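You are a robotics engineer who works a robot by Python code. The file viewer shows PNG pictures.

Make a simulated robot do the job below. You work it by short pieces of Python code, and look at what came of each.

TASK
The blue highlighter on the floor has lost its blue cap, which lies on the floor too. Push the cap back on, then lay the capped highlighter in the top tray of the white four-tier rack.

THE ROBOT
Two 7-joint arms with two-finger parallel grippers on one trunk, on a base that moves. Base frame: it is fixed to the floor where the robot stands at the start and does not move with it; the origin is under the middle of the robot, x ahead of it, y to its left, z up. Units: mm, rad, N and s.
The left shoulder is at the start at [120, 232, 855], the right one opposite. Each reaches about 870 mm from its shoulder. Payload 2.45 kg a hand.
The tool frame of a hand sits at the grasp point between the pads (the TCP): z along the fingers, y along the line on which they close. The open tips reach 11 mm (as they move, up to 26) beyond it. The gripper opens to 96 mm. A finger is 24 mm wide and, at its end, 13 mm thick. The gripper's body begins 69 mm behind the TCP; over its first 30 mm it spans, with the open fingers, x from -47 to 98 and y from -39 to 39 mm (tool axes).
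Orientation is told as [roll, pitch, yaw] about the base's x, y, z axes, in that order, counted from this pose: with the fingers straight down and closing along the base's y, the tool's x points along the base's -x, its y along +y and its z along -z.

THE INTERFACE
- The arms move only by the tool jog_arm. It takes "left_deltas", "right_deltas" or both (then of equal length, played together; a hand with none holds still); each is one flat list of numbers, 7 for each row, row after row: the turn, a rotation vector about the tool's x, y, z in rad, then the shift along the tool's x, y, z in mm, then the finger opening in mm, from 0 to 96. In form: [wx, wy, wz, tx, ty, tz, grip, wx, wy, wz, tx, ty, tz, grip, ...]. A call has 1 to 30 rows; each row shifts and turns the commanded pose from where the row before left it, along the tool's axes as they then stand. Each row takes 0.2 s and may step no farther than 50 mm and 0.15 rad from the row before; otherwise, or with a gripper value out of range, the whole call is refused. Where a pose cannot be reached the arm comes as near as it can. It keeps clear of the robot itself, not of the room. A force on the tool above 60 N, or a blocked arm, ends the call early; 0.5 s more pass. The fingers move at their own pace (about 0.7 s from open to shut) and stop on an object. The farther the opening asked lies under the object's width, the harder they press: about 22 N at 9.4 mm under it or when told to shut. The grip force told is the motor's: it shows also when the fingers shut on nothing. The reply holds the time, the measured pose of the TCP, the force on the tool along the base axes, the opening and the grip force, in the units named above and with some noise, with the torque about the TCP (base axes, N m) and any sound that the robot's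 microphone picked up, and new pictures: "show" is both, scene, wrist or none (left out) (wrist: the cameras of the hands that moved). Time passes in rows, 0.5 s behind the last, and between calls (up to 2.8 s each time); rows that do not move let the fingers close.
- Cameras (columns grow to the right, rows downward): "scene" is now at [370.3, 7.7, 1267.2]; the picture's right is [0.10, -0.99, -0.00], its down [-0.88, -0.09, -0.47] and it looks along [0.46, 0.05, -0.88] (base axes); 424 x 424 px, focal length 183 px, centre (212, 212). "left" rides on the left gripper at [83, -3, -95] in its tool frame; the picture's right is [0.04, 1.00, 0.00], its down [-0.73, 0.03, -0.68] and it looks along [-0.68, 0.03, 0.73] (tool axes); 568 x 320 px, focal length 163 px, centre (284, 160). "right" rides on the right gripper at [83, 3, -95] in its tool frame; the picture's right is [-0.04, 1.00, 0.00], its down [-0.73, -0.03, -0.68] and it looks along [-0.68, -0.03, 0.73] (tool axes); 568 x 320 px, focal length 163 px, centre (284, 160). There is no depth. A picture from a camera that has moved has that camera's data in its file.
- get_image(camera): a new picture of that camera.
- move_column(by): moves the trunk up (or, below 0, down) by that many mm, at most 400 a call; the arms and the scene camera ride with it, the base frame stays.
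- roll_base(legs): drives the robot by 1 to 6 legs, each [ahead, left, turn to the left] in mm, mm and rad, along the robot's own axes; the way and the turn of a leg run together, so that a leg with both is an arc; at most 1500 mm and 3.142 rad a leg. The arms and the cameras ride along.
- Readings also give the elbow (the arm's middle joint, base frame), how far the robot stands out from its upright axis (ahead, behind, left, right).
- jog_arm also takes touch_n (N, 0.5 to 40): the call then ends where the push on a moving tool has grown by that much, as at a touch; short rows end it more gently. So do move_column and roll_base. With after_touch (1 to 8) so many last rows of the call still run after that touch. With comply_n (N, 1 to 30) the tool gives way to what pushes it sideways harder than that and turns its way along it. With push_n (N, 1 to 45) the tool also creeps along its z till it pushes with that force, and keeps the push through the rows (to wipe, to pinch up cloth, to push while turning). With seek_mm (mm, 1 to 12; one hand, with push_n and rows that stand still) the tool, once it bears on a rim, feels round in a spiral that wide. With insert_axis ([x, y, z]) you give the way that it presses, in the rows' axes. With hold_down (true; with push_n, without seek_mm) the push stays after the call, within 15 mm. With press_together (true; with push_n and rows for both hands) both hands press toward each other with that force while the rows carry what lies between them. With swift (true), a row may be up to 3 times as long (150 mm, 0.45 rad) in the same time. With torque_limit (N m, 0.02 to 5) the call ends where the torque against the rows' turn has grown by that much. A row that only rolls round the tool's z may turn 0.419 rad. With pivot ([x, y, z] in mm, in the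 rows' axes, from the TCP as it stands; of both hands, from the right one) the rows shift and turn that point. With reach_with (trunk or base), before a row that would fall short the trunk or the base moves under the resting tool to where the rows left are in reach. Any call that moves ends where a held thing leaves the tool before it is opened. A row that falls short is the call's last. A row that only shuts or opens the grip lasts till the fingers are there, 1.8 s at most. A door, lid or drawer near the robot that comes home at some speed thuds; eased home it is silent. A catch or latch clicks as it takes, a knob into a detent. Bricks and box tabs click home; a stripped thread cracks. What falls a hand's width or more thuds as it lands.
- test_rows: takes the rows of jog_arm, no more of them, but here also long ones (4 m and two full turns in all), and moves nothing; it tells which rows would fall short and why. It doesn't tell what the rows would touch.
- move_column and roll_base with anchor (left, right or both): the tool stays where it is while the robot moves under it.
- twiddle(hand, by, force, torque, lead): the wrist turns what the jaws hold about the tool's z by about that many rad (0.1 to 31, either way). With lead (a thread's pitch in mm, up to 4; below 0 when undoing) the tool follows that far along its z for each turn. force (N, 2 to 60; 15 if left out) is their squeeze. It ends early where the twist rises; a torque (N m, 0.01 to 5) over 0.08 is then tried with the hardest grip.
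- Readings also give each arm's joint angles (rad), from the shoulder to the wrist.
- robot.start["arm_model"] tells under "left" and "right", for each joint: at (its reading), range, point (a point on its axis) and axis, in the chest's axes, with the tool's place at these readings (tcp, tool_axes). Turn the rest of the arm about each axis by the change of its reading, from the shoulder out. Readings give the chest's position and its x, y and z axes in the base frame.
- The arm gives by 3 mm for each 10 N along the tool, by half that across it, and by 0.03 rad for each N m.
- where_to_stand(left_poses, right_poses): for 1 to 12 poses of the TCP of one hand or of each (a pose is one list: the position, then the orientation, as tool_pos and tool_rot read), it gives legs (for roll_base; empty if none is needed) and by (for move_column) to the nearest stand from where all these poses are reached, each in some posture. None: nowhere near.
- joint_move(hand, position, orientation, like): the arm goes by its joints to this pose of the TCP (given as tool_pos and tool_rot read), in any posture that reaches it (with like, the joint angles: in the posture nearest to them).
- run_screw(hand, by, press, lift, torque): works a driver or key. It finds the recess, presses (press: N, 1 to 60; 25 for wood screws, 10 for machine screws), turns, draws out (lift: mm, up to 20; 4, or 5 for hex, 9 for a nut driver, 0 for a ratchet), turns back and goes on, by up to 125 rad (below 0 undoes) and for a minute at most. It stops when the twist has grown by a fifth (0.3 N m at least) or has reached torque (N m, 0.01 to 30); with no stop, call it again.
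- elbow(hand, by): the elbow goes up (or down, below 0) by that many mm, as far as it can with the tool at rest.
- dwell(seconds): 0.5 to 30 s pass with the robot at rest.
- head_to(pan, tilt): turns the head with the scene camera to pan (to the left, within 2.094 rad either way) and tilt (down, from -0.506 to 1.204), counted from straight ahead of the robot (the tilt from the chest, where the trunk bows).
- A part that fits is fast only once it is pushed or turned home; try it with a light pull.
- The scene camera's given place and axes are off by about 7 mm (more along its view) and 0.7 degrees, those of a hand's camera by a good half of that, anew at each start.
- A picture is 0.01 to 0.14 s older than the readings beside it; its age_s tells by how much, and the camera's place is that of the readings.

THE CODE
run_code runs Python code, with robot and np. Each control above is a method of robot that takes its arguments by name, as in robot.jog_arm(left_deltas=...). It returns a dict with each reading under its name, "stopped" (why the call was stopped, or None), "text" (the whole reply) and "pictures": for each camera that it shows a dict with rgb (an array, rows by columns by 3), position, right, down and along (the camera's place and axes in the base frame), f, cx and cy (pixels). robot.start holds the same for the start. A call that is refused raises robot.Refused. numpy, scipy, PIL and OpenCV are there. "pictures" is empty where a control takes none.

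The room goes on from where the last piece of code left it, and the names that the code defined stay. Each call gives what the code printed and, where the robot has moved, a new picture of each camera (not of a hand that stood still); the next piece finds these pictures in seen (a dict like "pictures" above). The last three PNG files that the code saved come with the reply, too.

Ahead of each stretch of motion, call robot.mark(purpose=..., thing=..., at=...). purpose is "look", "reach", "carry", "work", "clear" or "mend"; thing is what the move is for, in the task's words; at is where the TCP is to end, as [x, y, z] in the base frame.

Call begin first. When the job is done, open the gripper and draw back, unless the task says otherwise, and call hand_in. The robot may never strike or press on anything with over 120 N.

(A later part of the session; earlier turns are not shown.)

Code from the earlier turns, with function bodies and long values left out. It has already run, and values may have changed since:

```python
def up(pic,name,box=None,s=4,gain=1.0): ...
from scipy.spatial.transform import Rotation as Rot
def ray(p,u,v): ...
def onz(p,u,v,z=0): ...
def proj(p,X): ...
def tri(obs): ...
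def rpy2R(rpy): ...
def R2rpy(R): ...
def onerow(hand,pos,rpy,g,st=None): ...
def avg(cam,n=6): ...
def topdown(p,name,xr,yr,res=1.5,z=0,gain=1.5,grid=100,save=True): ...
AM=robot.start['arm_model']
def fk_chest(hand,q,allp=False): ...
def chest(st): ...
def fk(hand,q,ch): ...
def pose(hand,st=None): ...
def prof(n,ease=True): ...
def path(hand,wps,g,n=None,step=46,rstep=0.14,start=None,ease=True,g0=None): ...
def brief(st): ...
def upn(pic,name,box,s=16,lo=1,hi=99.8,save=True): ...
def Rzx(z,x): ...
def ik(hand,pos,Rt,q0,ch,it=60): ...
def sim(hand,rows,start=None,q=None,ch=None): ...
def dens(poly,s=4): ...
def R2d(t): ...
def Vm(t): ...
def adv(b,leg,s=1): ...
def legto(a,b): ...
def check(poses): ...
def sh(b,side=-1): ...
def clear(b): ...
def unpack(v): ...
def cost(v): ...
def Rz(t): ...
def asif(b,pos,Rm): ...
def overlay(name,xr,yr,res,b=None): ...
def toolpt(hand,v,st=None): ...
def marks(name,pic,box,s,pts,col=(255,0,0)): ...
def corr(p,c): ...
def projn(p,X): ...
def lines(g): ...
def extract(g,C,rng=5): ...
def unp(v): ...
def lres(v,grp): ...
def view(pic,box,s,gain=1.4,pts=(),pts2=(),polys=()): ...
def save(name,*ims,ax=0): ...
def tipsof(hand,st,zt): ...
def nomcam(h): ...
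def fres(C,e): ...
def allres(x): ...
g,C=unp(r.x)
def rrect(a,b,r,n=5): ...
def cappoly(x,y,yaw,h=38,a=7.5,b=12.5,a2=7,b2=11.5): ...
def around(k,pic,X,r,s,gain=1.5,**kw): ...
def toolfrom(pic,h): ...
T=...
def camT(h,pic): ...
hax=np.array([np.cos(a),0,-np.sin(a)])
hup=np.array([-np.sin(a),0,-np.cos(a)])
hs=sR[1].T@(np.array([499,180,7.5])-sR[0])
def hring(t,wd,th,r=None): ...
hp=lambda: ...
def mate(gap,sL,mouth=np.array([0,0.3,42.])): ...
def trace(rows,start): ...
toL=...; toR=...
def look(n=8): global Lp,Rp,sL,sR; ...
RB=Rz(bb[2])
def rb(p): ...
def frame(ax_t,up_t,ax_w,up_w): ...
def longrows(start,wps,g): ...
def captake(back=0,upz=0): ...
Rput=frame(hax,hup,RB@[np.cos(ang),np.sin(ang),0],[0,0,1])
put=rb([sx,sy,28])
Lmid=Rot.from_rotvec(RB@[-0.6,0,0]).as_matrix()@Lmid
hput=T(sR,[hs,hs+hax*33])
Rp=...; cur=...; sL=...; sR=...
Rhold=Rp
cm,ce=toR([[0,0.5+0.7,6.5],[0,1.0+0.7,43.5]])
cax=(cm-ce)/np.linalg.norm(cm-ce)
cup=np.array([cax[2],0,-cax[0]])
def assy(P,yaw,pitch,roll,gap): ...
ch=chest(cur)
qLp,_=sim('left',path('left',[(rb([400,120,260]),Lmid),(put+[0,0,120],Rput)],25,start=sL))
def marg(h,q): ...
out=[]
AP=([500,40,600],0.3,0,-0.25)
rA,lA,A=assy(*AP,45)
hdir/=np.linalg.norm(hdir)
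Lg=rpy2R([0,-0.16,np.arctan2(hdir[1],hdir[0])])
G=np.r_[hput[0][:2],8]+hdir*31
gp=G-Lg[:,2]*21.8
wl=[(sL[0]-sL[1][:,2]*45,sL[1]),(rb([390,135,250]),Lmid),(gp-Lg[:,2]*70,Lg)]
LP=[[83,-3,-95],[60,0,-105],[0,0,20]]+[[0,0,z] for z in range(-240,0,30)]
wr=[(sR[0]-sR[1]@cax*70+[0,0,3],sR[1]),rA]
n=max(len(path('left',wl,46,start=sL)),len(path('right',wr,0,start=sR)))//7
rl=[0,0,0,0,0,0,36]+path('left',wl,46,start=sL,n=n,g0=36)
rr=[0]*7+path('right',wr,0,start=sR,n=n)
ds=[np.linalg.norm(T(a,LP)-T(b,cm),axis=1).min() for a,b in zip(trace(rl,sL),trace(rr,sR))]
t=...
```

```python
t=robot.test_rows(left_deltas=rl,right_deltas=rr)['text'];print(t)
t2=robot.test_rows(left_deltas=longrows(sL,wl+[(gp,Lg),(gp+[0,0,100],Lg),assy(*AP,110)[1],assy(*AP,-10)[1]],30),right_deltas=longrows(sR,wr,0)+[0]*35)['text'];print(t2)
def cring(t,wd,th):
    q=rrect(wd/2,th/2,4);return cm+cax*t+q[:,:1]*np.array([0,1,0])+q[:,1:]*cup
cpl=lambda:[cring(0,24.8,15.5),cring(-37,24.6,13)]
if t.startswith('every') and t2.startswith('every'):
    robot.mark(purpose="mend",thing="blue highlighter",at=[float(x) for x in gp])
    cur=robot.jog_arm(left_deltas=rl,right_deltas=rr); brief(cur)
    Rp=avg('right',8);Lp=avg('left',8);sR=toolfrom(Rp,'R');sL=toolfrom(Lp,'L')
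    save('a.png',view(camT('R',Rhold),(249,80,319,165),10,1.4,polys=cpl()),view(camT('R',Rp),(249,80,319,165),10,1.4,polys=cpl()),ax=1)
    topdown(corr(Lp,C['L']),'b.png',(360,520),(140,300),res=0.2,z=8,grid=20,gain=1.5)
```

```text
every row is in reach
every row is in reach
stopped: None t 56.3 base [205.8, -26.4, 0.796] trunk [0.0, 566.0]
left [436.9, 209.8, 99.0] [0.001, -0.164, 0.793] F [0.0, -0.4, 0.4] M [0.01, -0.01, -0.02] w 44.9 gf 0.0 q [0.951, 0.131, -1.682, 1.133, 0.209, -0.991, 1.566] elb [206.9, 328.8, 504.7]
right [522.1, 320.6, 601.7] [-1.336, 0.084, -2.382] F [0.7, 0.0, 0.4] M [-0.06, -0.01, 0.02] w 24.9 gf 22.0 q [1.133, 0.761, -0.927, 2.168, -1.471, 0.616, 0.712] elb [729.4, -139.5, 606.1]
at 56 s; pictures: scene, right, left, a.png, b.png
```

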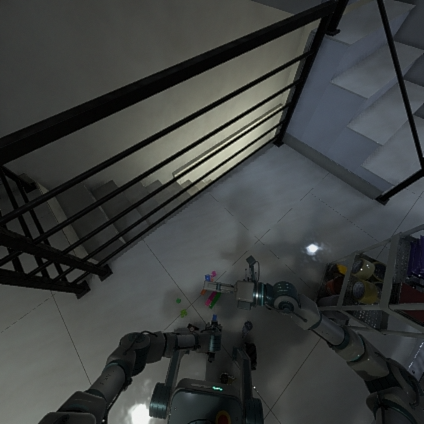

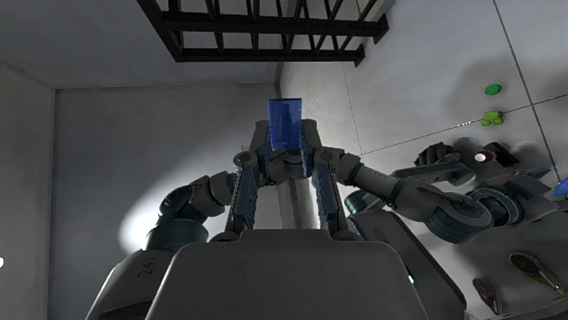

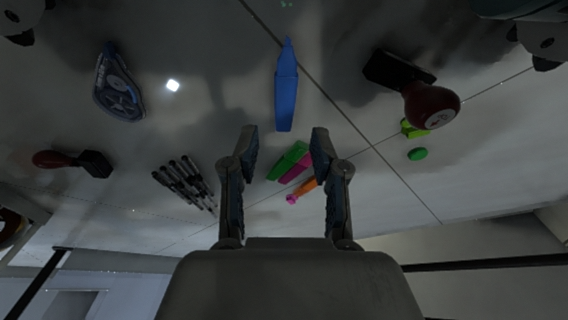

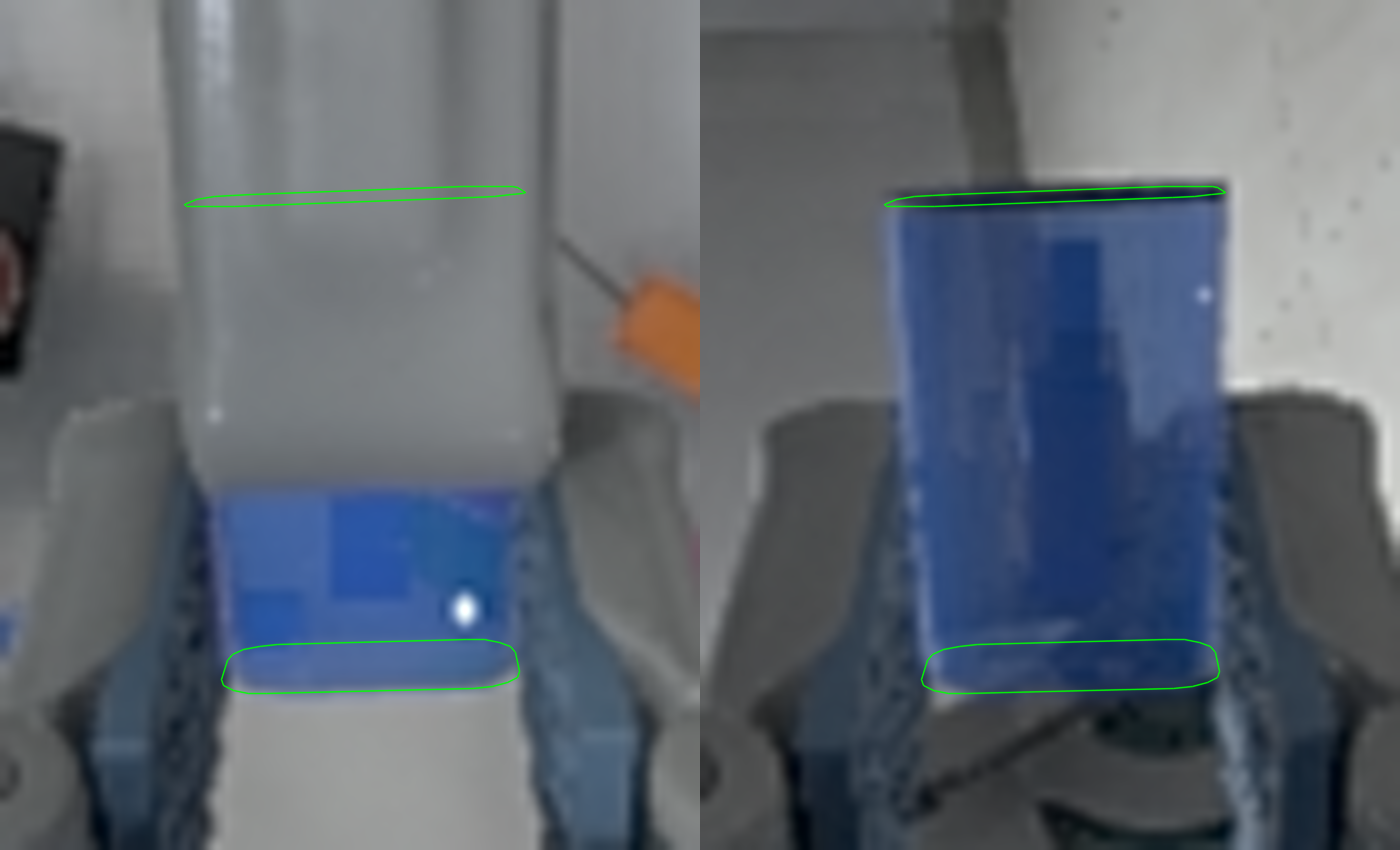

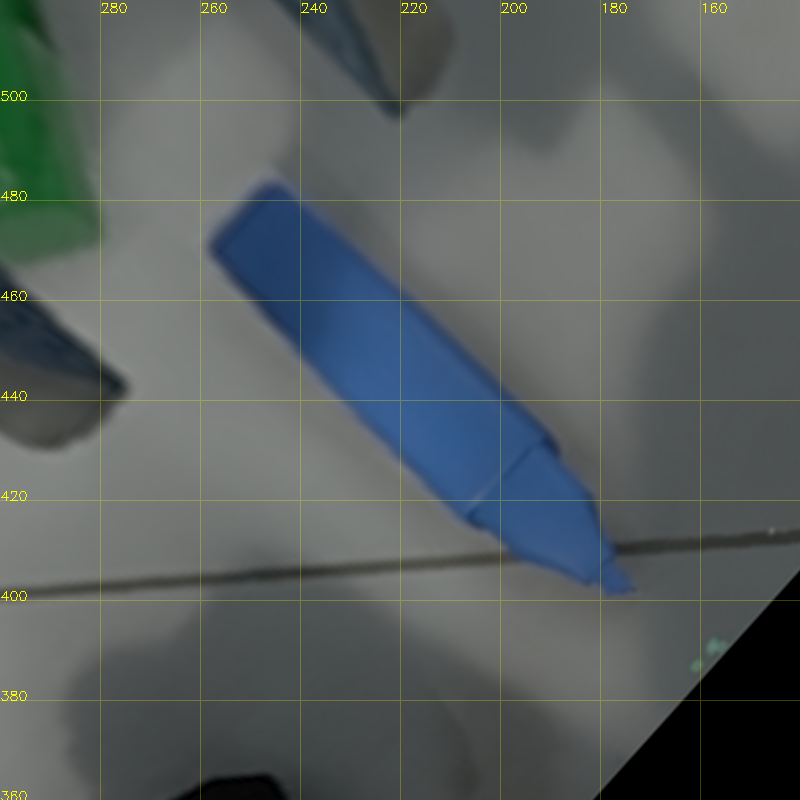

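```python
print(sL[0],R2rpy(sL[1]))
Lg=rpy2R([0,-0.16,0.795]);G=np.array([444.3,218.7,8]);gp=G-Lg[:,2]*21.5
robot.mark(purpose="reach",thing="blue highlighter",at=[float(x) for x in gp])
cur=robot.jog_arm(left_deltas=path('left',[(gp,Lg)],38,start=sL,n=5)); brief(cur)
L20=avg('left',6)
if cur['stopped'] is None and np.linalg.norm(cur['left_wrist_force'])<5:
    cur=robot.jog_arm(left_deltas=[0]*7); brief(cur)
Lp=avg('left',8);sL=toolfrom(Lp,'L');print(sL[0],R2rpy(sL[1]))
haxR,hupR,hsR=hax,hup,hs
upv=sL[1].T@[0,0,1];a=np.arctan2(-upv[0],-upv[2]);print('lean',a)
hax=np.array([np.cos(a),0,-np.sin(a)]);hup=np.array([-np.sin(a),0,-np.cos(a)])
hs=sL[1].T@(np.array([423.3,197.3,7.9])-sL[0]);print(hs);hs[1]=0
hp=lambda:[hring(0,24.6,15),hring(25.3,9,5.5),hring(-74,19,10)]
save('a.png',view(camT('L',L20),(244,35,324,180),7,1.8),view(camT('L',Lp),(244,35,324,180),7,1.8,polys=hp()),ax=1)
```

```text
[437.997 211.301  98.877] [ 0.001 -0.168  0.797]
stopped: None t 57.7 base [205.8, -26.4, 0.796] trunk [0.0, 566.0]
left [442.7, 213.8, 28.7] [0.003, -0.154, 0.795] F [0.4, -0.7, -0.1] M [-0.01, 0.0, -0.01] w 37.5 gf 0.0 q [0.89, -0.127, -1.651, 0.496, 0.26, -0.63, 1.438] elb [257.4, 254.0, 500.7]
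right [522.1, 320.5, 601.8] [-1.336, 0.084, -2.382] F [-0.8, -0.3, 0.2] M [-0.03, 0.03, -0.03] w 24.9 gf 22.0 q [1.133, 0.761, -0.927, 2.168, -1.471, 0.616, 0.714] elb [729.4, -139.5, 606.1]
stopped: None t 58.9 base [205.8, -26.4, 0.796] trunk [0.0, 566.0]
left [443.2, 213.2, 26.9] [0.003, -0.152, 0.795] F [0.0, -1.5, 2.7] M [-0.02, -0.02, 0.03] w 24.7 gf 22.3 q [0.89, -0.131, -1.651, 0.492, 0.264, -0.627, 1.435] elb [251.3, 252.4, 499.0]
right [522.0, 320.5, 601.7] [-1.336, 0.084, -2.382] F [0.6, -0.3, 0.3] M [0.01, -0.01, 0.02] w 24.9 gf 21.2 q [1.133, 0.761, -0.927, 2.168, -1.471, 0.616, 0.714] elb [729.4, -139.5, 606.1]
[443.595 213.991  27.768] [-0.    -0.154  0.794]
lean 0.15423850873700076
[28.872  2.784 15.618]
at 59 s; pictures: scene, left, a.png
```

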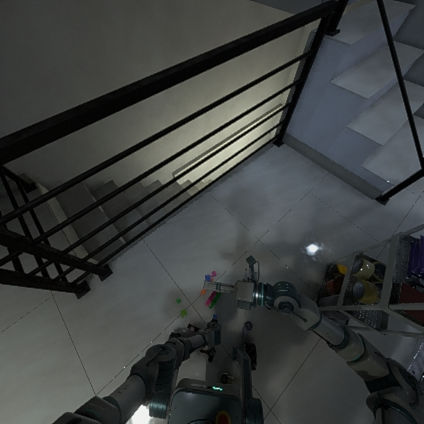

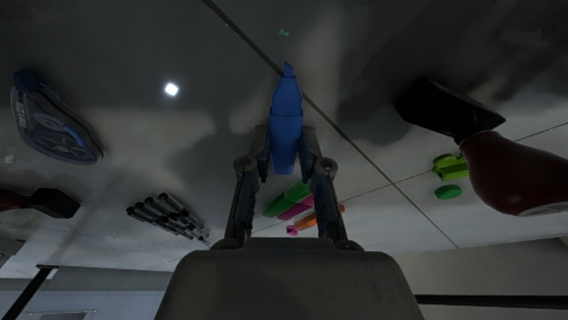

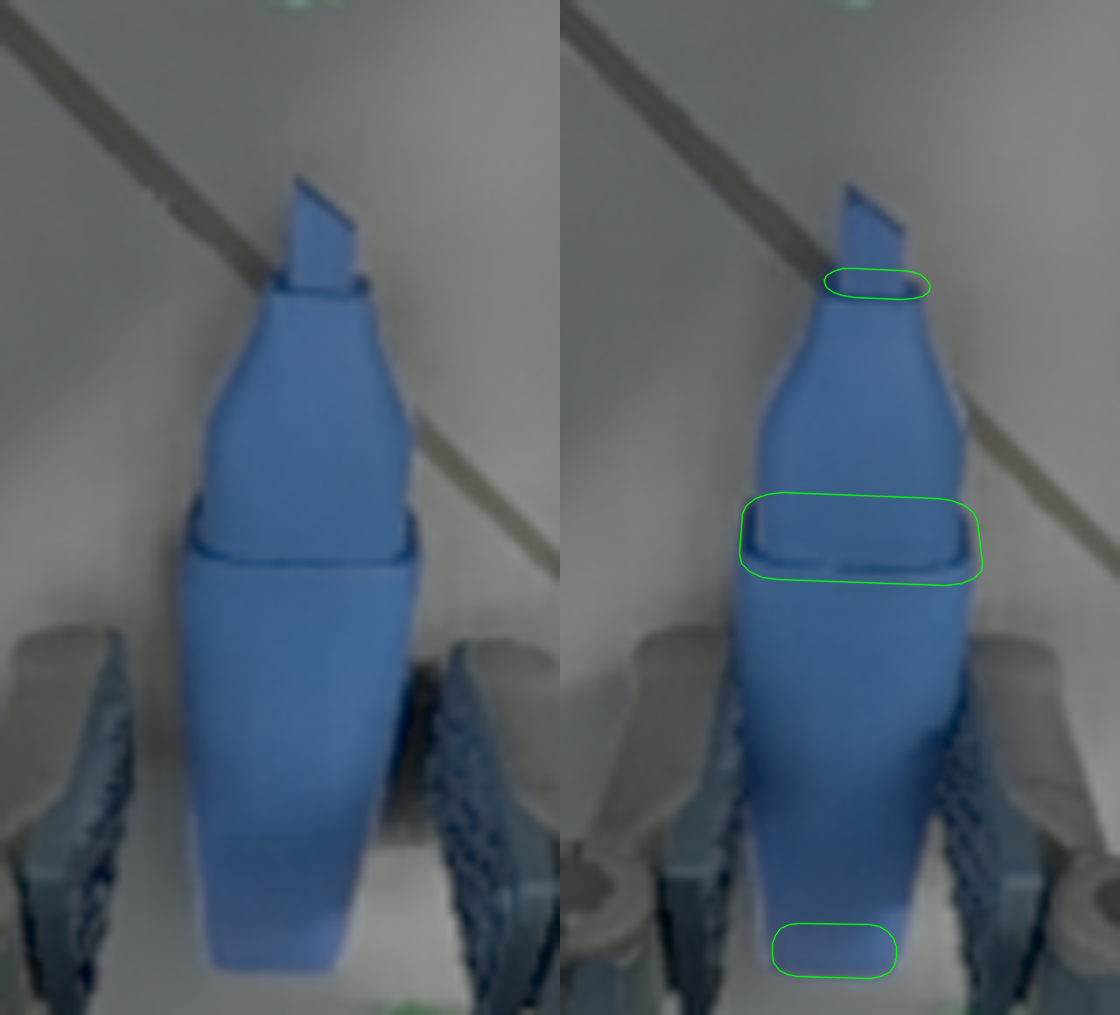

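```python
Rp=avg('right',6);sR=toolfrom(Rp,'R')
def mate2(gap,side=0,dz=0):
    ax=sR[1]@cax;u=sR[1]@cup;La=frame(hax,hup,-ax,-u)
    return T(sR,cm)[0]+ax*gap-u*side+[0,0,dz]-La@hs,La
wl=[(sL[0]+RB@[15,0,90],sL[1]),mate2(70,70,-70),mate2(55,10,-5),mate2(42)]
rows=path('left',wl,0,start=sL)
RP=T(sR,[cm,ce,[83,3,-95],[60,0,-105]]+[[0,y,z] for z in range(-100,30,20) for y in(-30,0,30)])
HP=[hs+hax*t for t in(33,15,0,-40,-74)]
tr=trace(rows,sL)
print(np.round([np.linalg.norm(T(s,HP)[:,None]-RP[None],axis=2).min() for s in tr[2::3]]))
print(np.round([np.linalg.norm(T(s,LP)[:,None]-RP[None],axis=2).min() for s in tr[2::3]]))
d1=min(np.linalg.norm(T(s,LP)[:,None]-RP[None],axis=2).min() for s in tr)
t=robot.test_rows(left_deltas=rows+longrows(wl[-1],[mate2(-12)],0))['text'];print(len(rows)//7,t)
if t.startswith('every') and d1>60:
    robot.mark(purpose="carry",thing="blue highlighter",at=[float(x) for x in wl[-1][0]])
    cur=robot.jog_arm(left_deltas=rows); brief(cur)
CF=lambda:np.column_stack([cax,[0,1,0],cup])
def look2(n=8):
    global Rp,Lp,sR,sL,Sp
    Rp=avg('right',n);Lp=avg('left',n);Sp=avg('scene',n);sR=toolfrom(Rp,'R');sL=toolfrom(Lp,'L')
    print('shoulder, nib in cap frame',(toR([hs,hs+hax*33])-cm)@CF(),'F_R',np.array(cur['right_wrist_force'])@sR[1]@CF(),'F_L',np.array(cur['left_wrist_force'])@sR[1]@CF())
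    save('a.png',view(camT('R',Rp),(244,0,324,160),7,1.4),view(camT('R',Rp),(244,0,324,160),7,1.4,polys=cpl()+[toR(x) for x in hp()[:2]]),ax=1)
    save('b.png',view(camT('L',Lp),(249,0,329,160),7,1.7),view(camT('L',Lp),(249,0,329,160),7,1.7,polys=hp()+[toL(x) for x in cpl()]),ax=1)
    save('c.png',around('S',Sp,T(sR,cm)[0],26,13,1.8),around('S',Sp,T(sR,cm)[0],26,13,1.8,polys=[T(sR,x) for x in cpl()]+[T(sL,x) for x in hp()]),ax=1)
look2()
```

```text
[548. 513. 471. 440. 408. 377. 347. 318. 289. 261. 234. 206. 178. 152.
 129. 115.  96.  56.  26.   9.]
[331. 298. 260. 234. 219. 215. 222. 233. 237. 233. 222. 207. 185. 168.
 157. 152. 133. 102.  86.  71.]
20 every row is in reach
stopped: None t 63.4 base [205.8, -26.4, 0.796] trunk [0.0, 566.0]
left [538.6, 425.2, 597.1] [-1.812, 0.04, 1.246] F [0.9, 0.2, 0.0] M [-0.04, 0.03, 0.03] w 24.7 gf 21.7 q [1.421, 0.974, -1.506, 1.932, 0.864, 0.595, 1.705] elb [50.7, 533.5, 678.5]
right [521.2, 320.1, 602.3] [-1.335, 0.084, -2.382] F [-0.3, 0.6, 0.2] M [0.03, -0.03, -0.01] w 24.9 gf 22.0 q [1.131, 0.763, -0.927, 2.168, -1.473, 0.614, 0.712] elb [729.4, -139.5, 606.1]
shoulder, nib in cap frame [[40.74  -3.138 -1.472]
 [ 7.74  -3.113 -1.502]] F_R [ 0.398 -0.328 -0.474] F_L [0.587 0.173 0.69 ]
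at 63 s; pictures: scene, left, a.png, b.png, c.png
```

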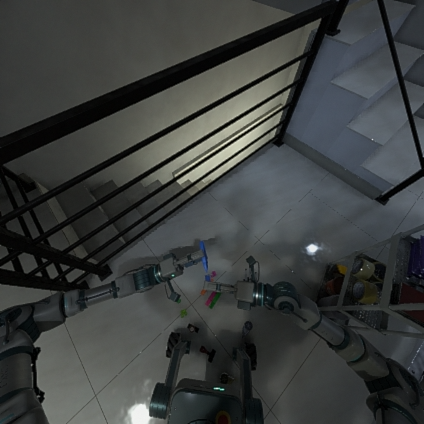

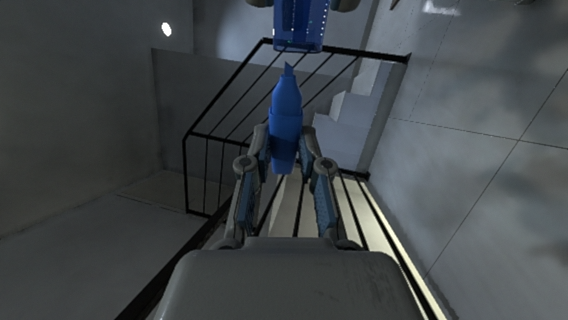

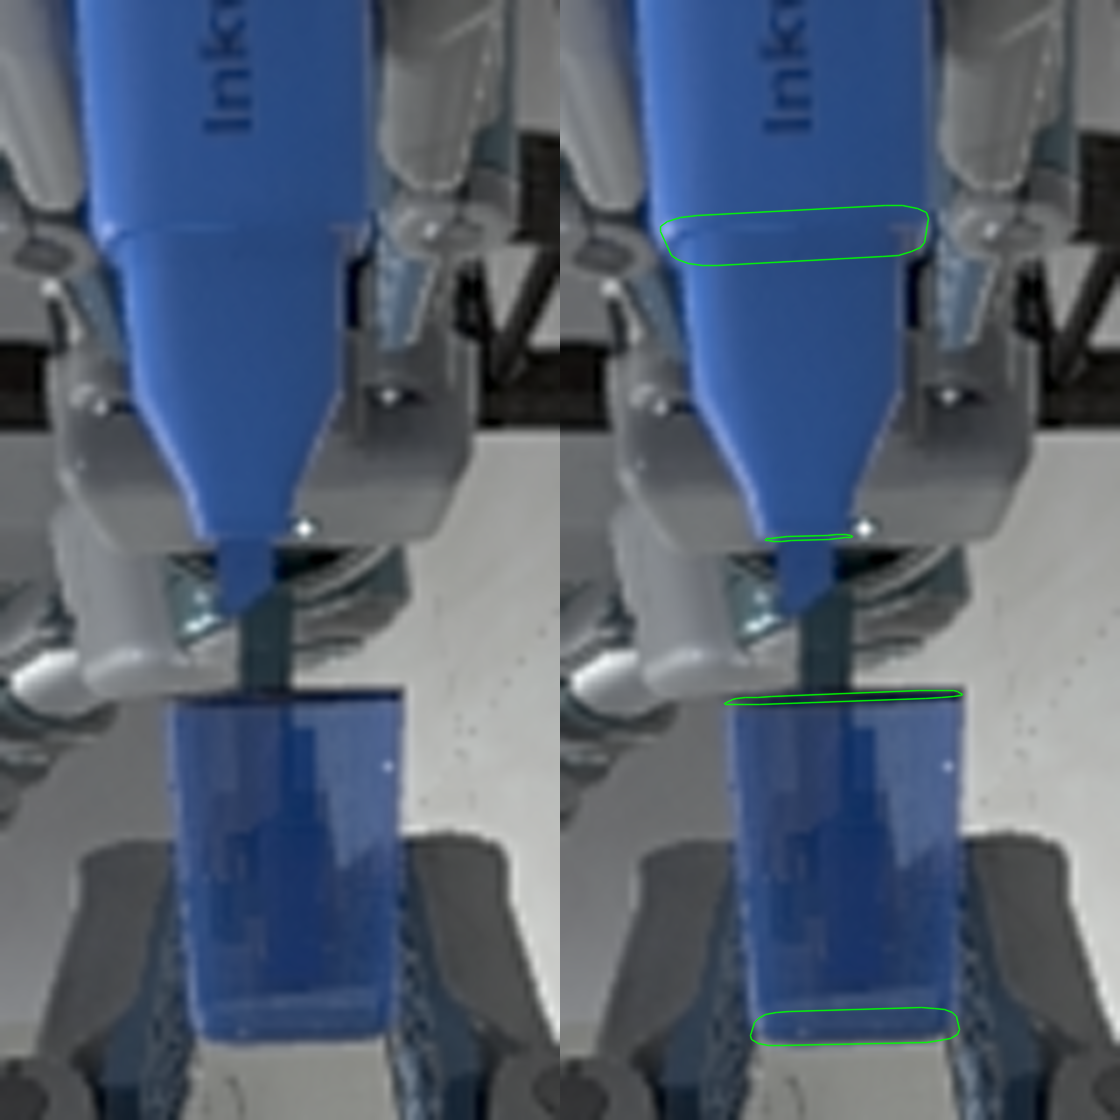

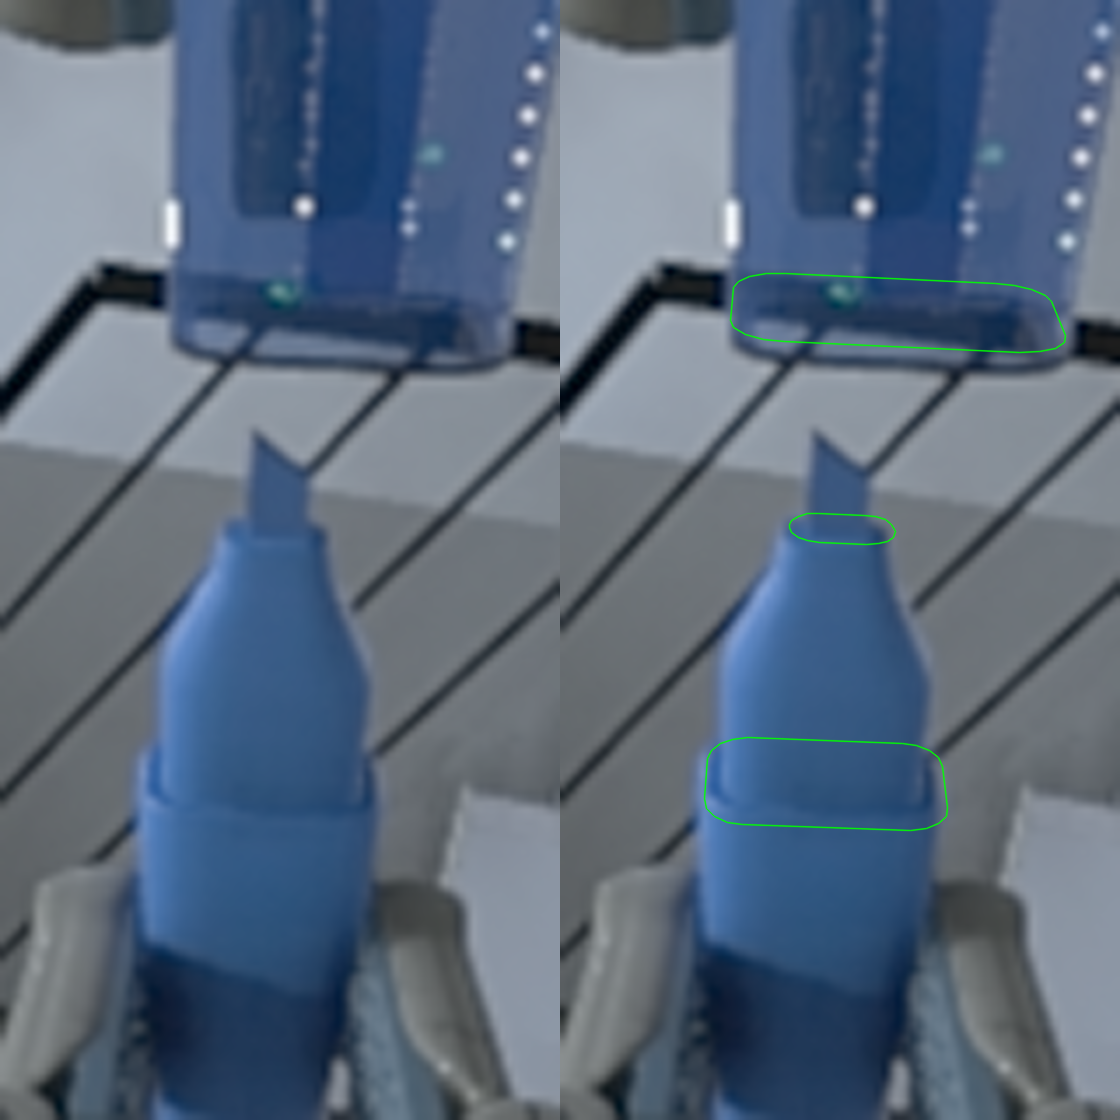

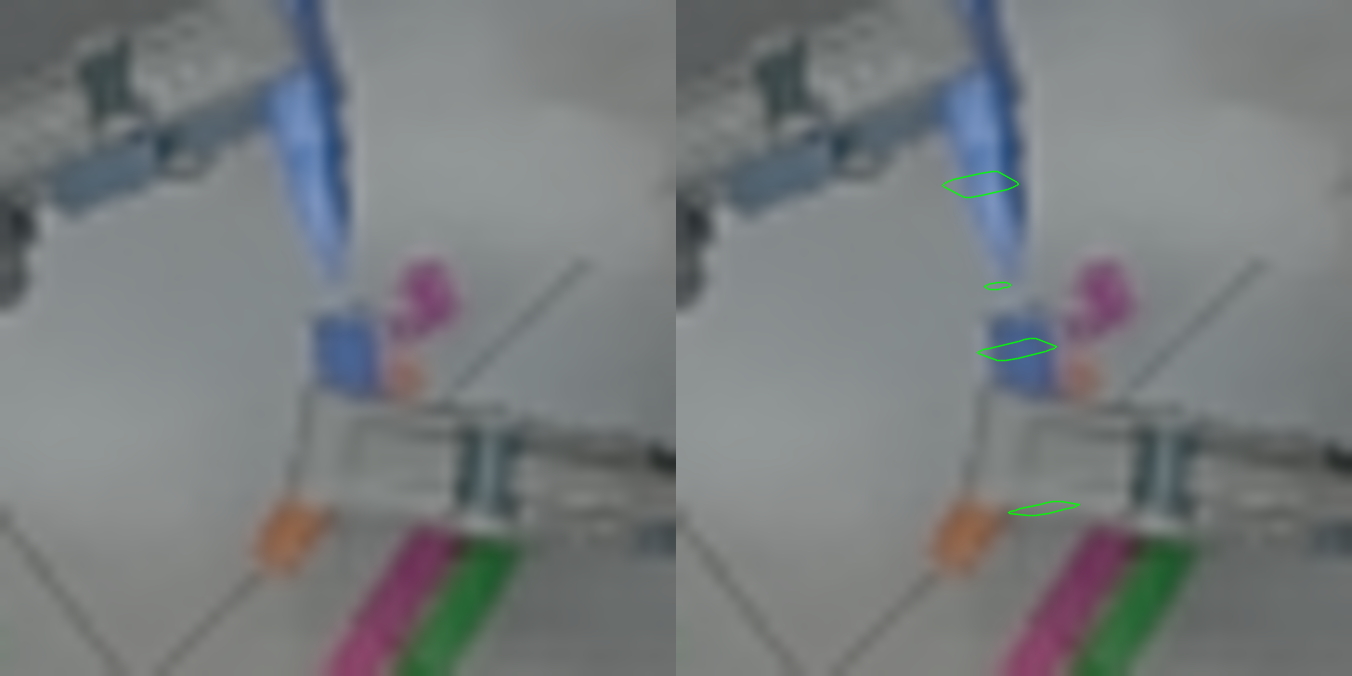

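```python
def lrows(steps):
    M=sL[1].T@sR[1]@CF();rows=[]
    for s in steps: rows+=[0,0,0]+[float(x) for x in M@np.array(s,float)]+[0]
    return rows
robot.mark(purpose="work",thing="blue cap",at=[float(x) for x in mate2(0)[0]])
cur=robot.jog_arm(left_deltas=lrows([(-4,2.5,0.8),(-4.5,1.2,0.4),(-5,0,0),(-5,0,0),(-4,0,0),(-3,0,0)]),touch_n=4); brief(cur)
look2()
```

```text
stopped: None t 65.5 base [205.8, -26.4, 0.796] trunk [0.0, 566.0]
left [528.6, 401.0, 592.5] [-1.812, 0.04, 1.246] F [0.1, 0.2, -0.5] M [0.01, -0.01, -0.01] w 24.7 gf 21.8 q [1.354, 0.976, -1.482, 1.991, 0.894, 0.571, 1.614] elb [47.7, 526.7, 667.5]
right [521.5, 319.8, 602.1] [-1.335, 0.084, -2.382] F [0.0, -1.6, -0.5] M [0.0, 0.02, -0.05] w 24.9 gf 21.8 q [1.131, 0.763, -0.925, 2.169, -1.473, 0.614, 0.712] elb [730.3, -138.4, 606.3]
shoulder, nib in cap frame [[ 15.227   0.888   0.904]
 [-17.773   0.91    0.873]] F_R [-1.423  0.668  0.582] F_L [ 0.225  0.483 -0.125]
at 66 s; pictures: scene, left, a.png, b.png, c.png
```

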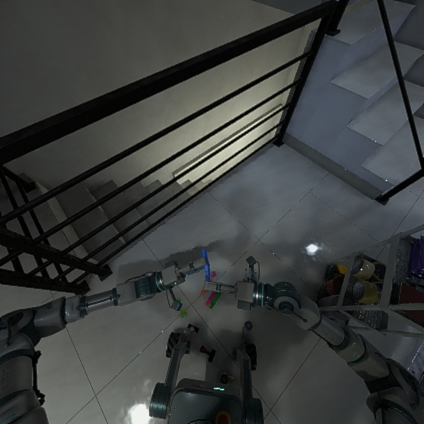

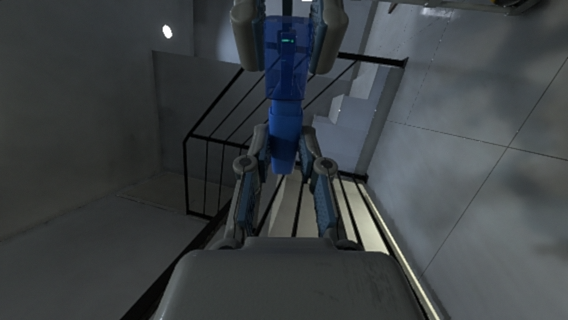

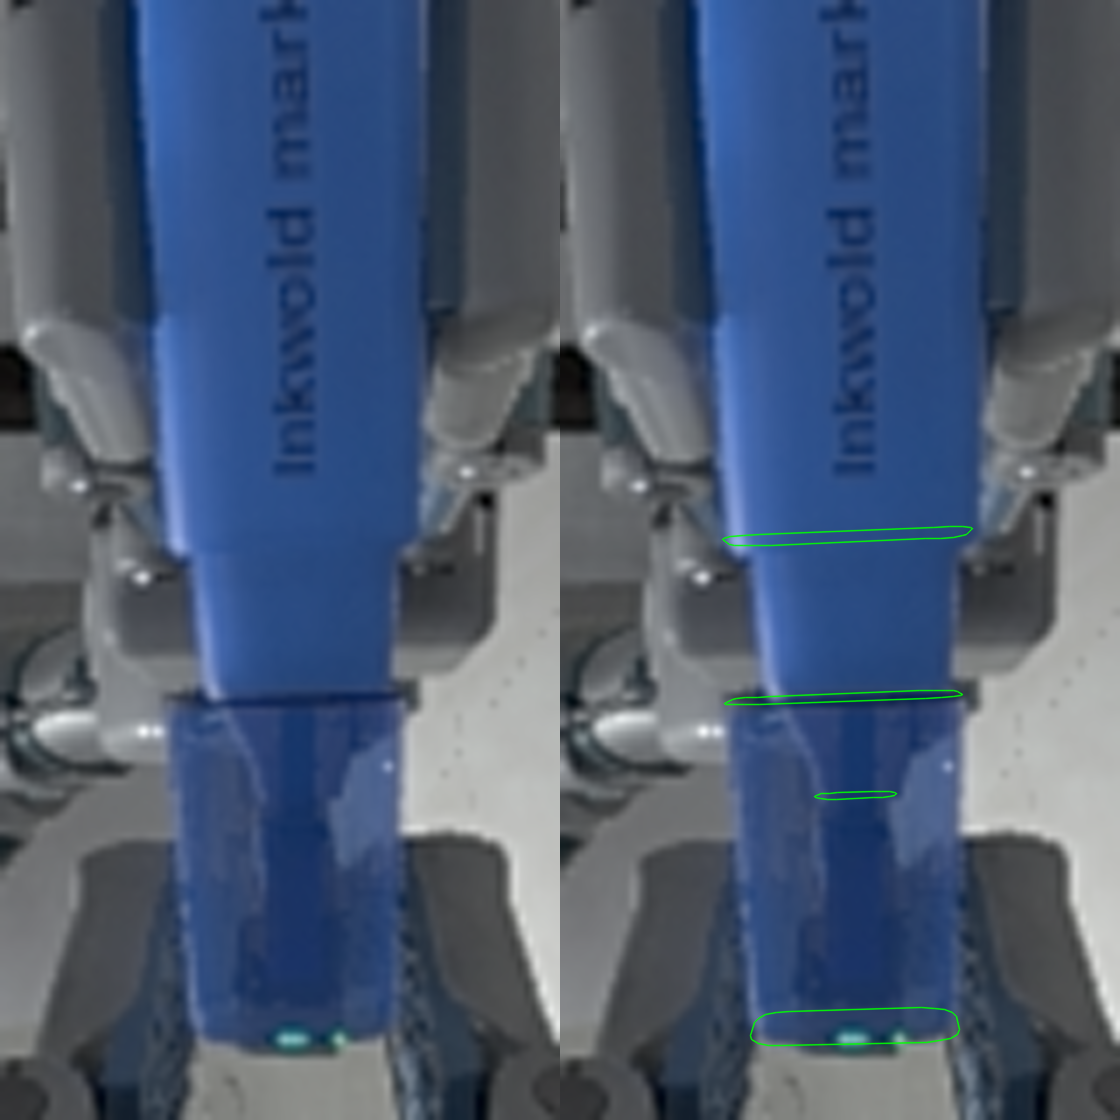

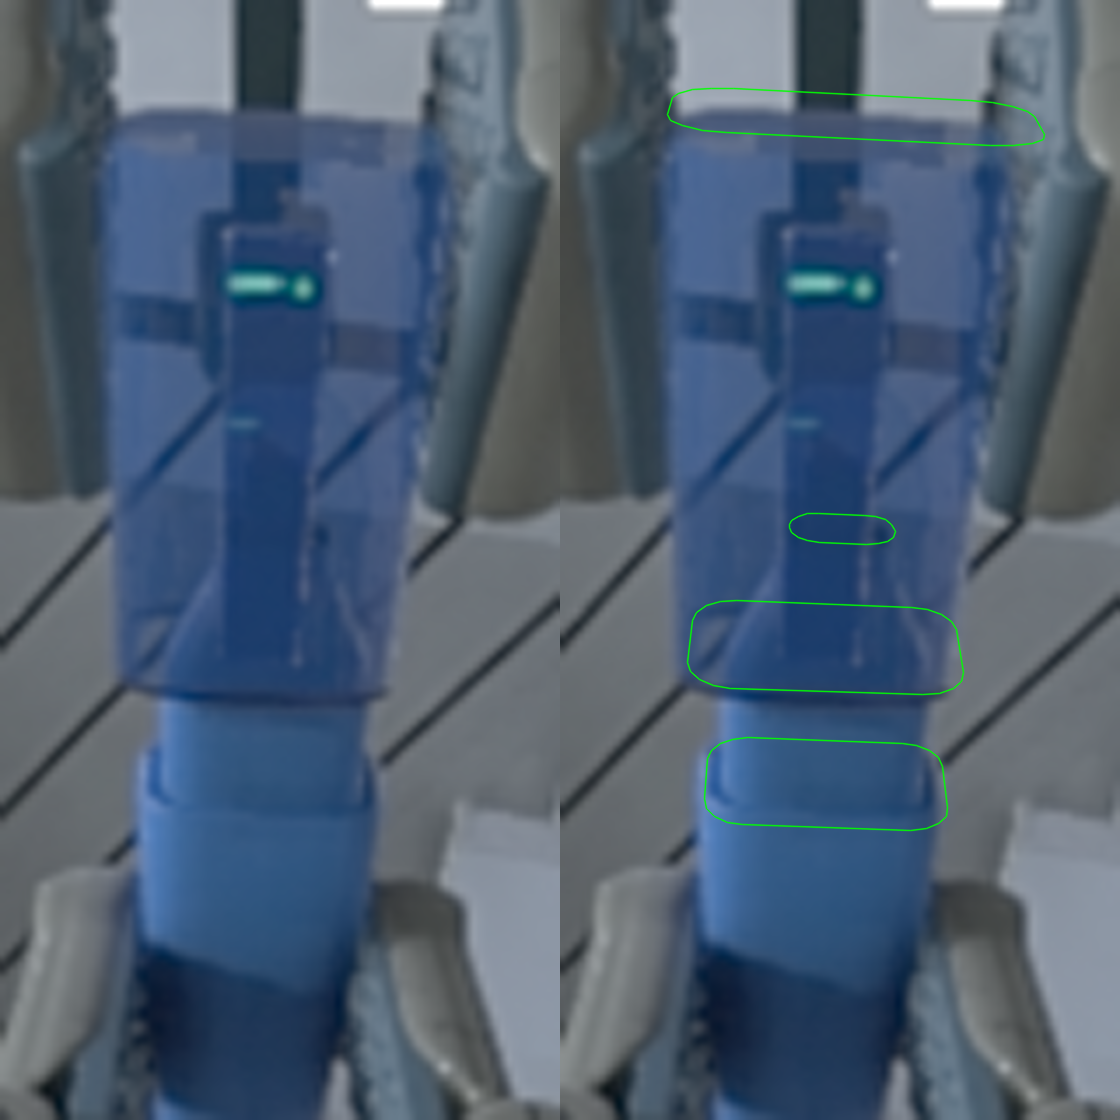

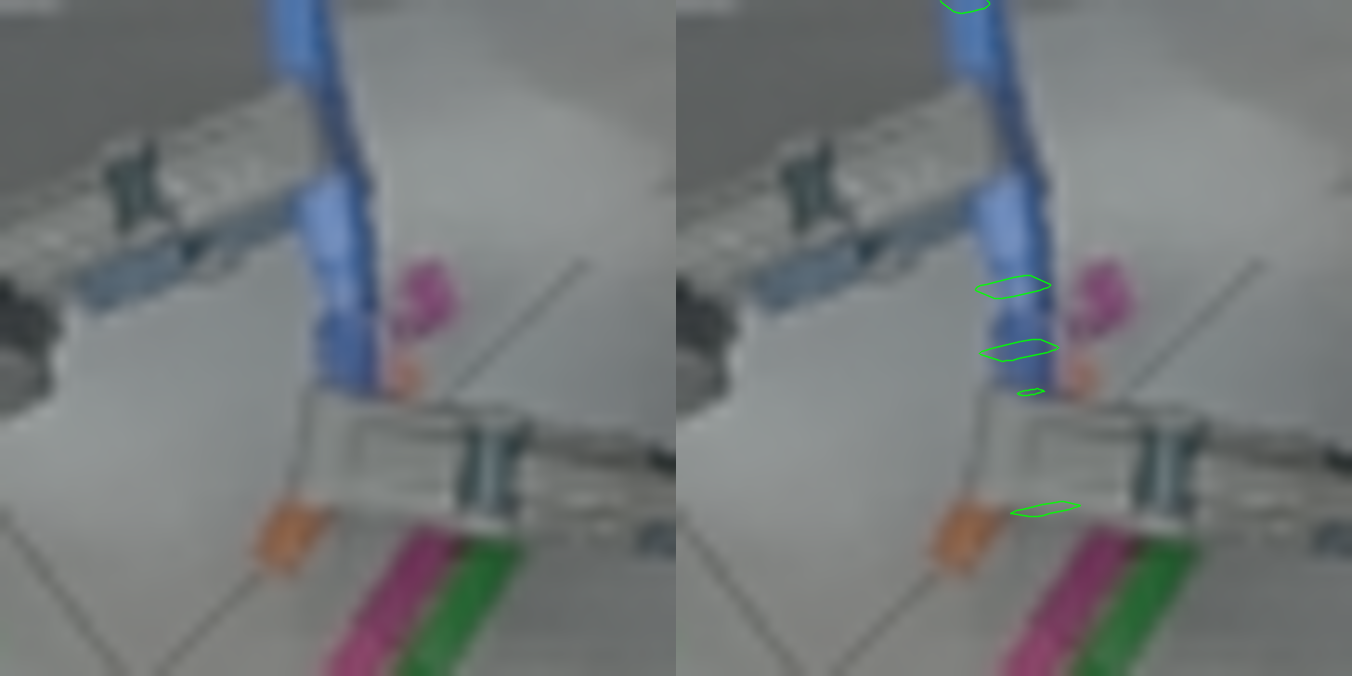

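```python
cur=robot.jog_arm(left_deltas=lrows([(-1.5,-1.0,-0.7)]+[(-2,0,0)]*8),touch_n=12); brief(cur)
print(cur['text'][-300:])
look2()
```

```text
stopped: None t 67.6 base [205.8, -26.4, 0.796] trunk [0.0, 566.0]
left [522.1, 388.5, 593.6] [-1.813, 0.039, 1.254] F [0.9, 10.1, 0.3] M [-0.03, 0.01, 0.09] w 24.7 gf 21.9 q [1.307, 0.988, -1.459, 2.039, 0.923, 0.553, 1.55] elb [42.7, 523.8, 663.0]
right [520.8, 316.5, 602.1] [-1.335, 0.077, -2.377] F [-1.2, -8.5, 0.3] M [-0.04, 0.04, 0.05] w 24.9 gf 21.8 q [1.127, 0.768, -0.925, 2.175, -1.466, 0.618, 0.71] elb [729.3, -136.9, 604.4]
83, -1.571]
trunk travel left (down, up): [0.0, 566.0]
robot x, y, heading: [205.8, -26.4, 0.796]
stands out: [566.0, 302.0, 572.0, 531.0]
chest position: [291.8, 62.5, 831.3]
chest axes: [[0.5789, 0.5924, -0.5603], [-0.7154, 0.6987, -0.0004], [0.3912, 0.4011, 0.8283]]
head pan, tilt: [0.105, 1.079]
shoulder, nib in cap frame [[  2.542   1.177   0.647]
 [-30.458   1.277   0.655]] F_R [-8.131  0.438  2.734] F_L [ 9.42  -1.271 -3.544]
at 68 s; pictures: scene, left, a.png, b.png, c.png
```

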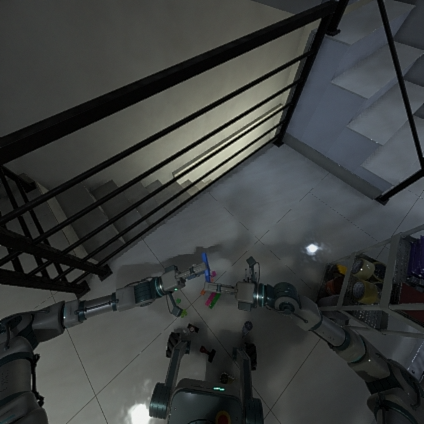

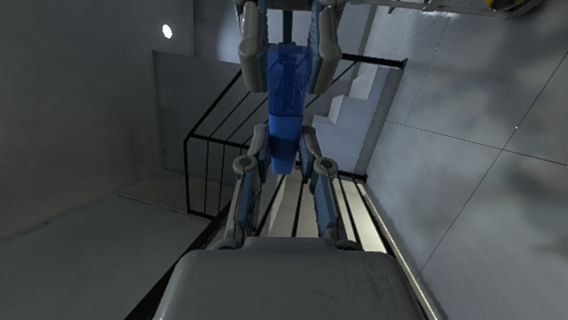

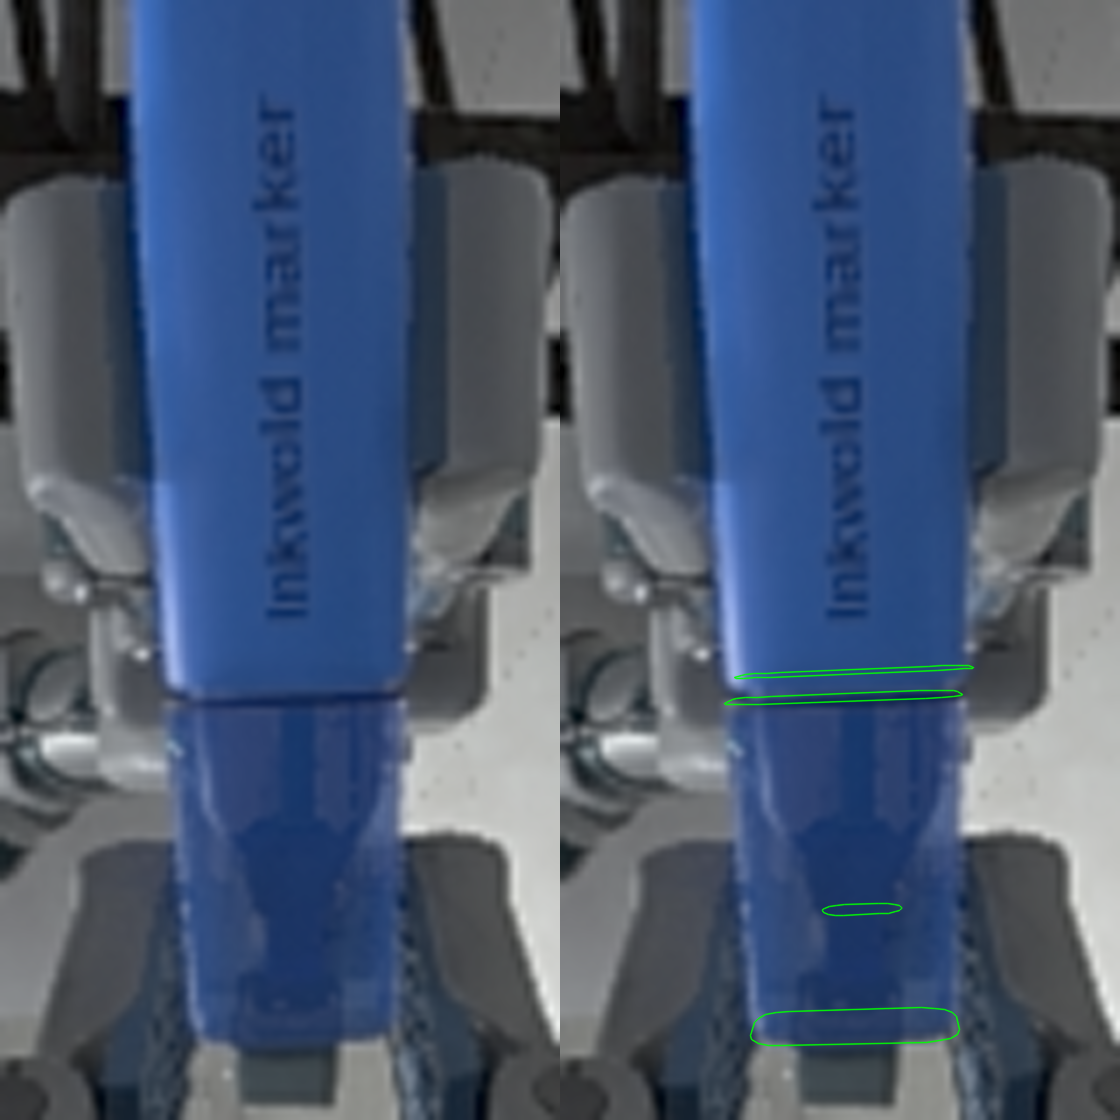

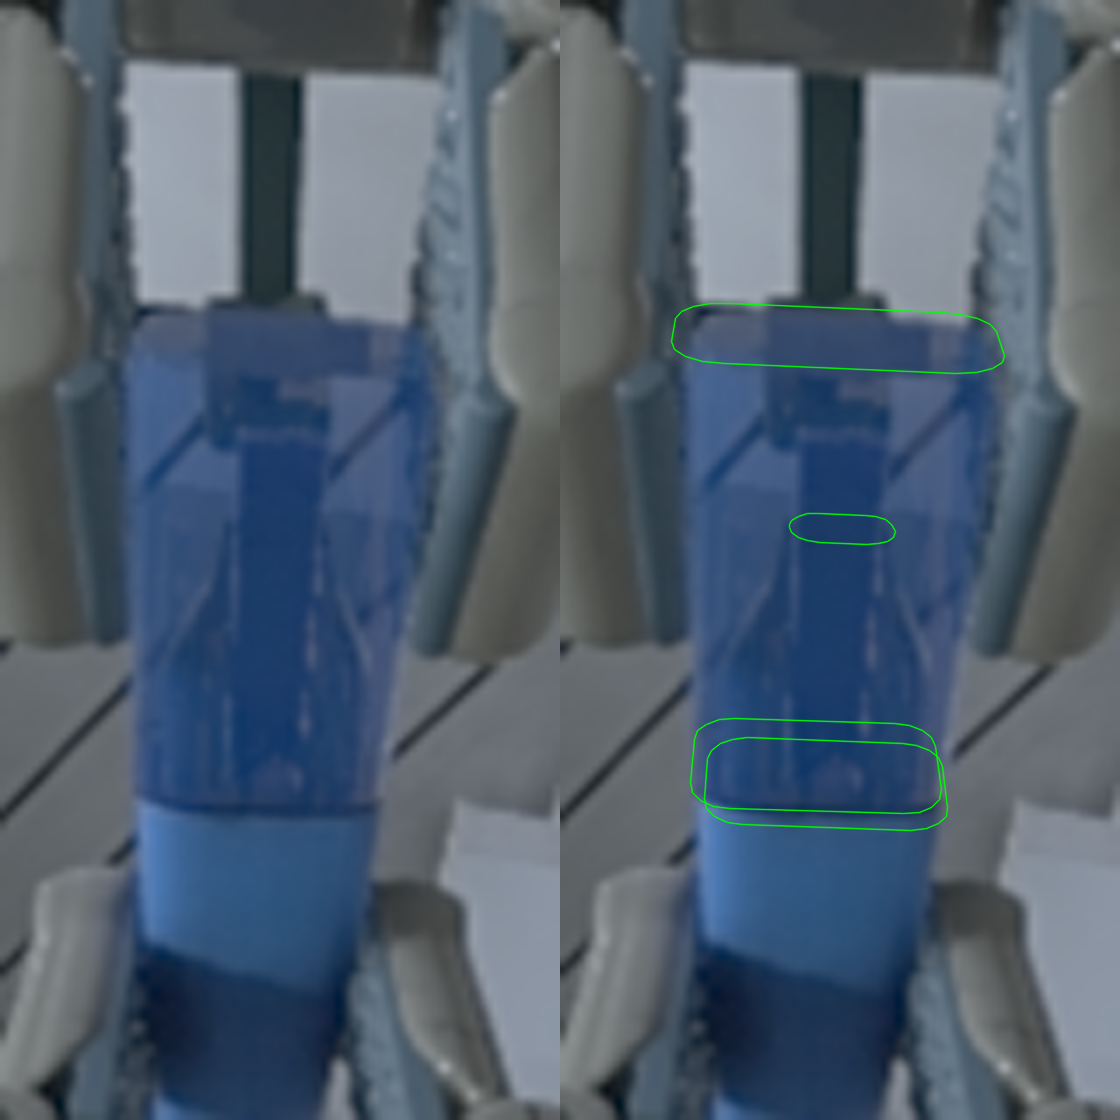

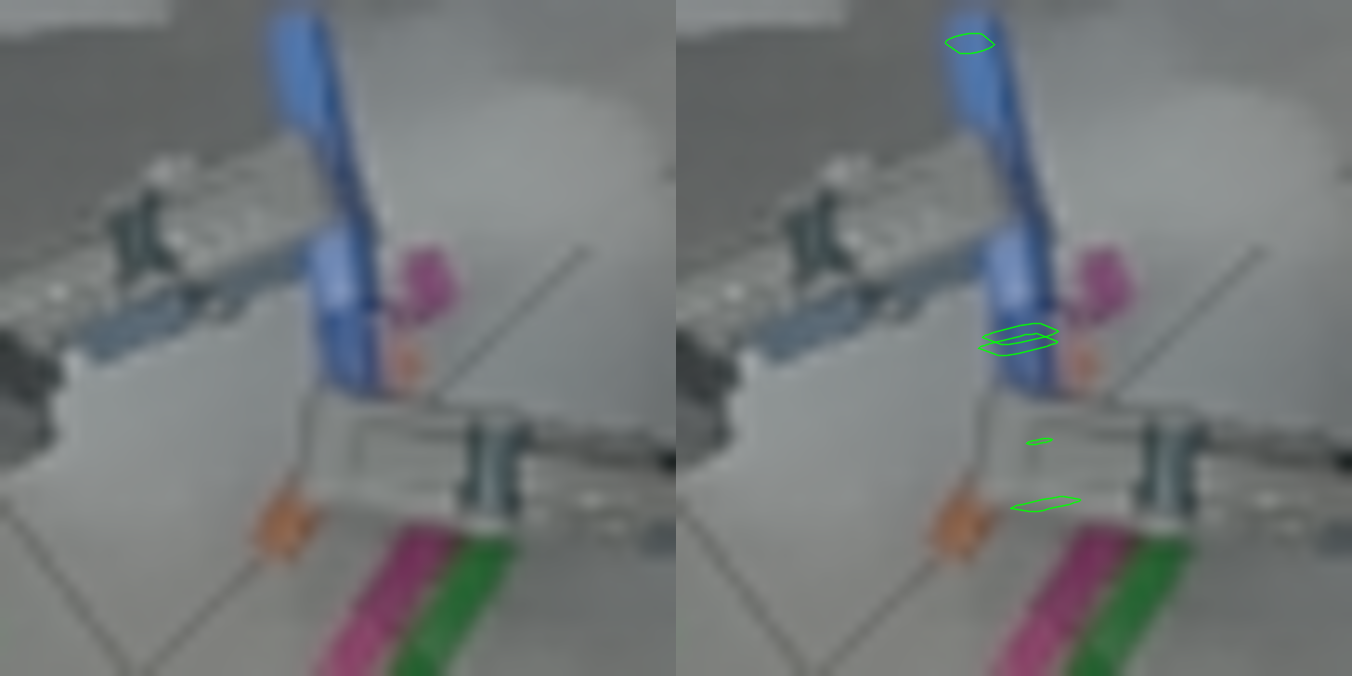

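```python
Rpre,Lpre=Rp,Lp
cur=robot.jog_arm(left_deltas=lrows([(-1,0.1,-0.5),(-1,0.1,-0.5),(-1,0,-0.2),(-1,0,-0.1),(-1,0,-0.1)])); brief(cur)
print([k for k in cur if k not in robot.start])
look2()
save('c.png',view(Rpre,(262,82,308,116),15,1.3),view(Rp,(262,82,308,116),15,1.3),ax=1)
```

```text
stopped: None t 68.8 base [205.8, -26.4, 0.796] trunk [0.0, 566.0]
left [519.3, 386.2, 593.9] [-1.813, 0.04, 1.254] F [3.7, 15.3, 0.5] M [-0.11, 0.01, 0.12] w 24.7 gf 21.7 q [1.297, 0.991, -1.454, 2.047, 0.927, 0.553, 1.538] elb [40.6, 524.1, 665.3]
right [519.8, 316.1, 602.2] [-1.334, 0.075, -2.368] F [-3.9, -16.1, -1.1] M [-0.05, -0.04, 0.18] w 24.9 gf 22.2 q [1.127, 0.768, -0.925, 2.175, -1.459, 0.623, 0.705] elb [732.1, -140.8, 608.5]
heard: snap
["left joints allow a turn about the tool's z of", 'heard']
shoulder, nib in cap frame [[  2.056   0.695   0.221]
 [-30.944   0.82    0.1  ]] F_R [-16.144   2.087   3.262] F_L [15.343 -1.457 -3.24 ]
at 69 s; pictures: scene, a.png, b.png, c.png
```

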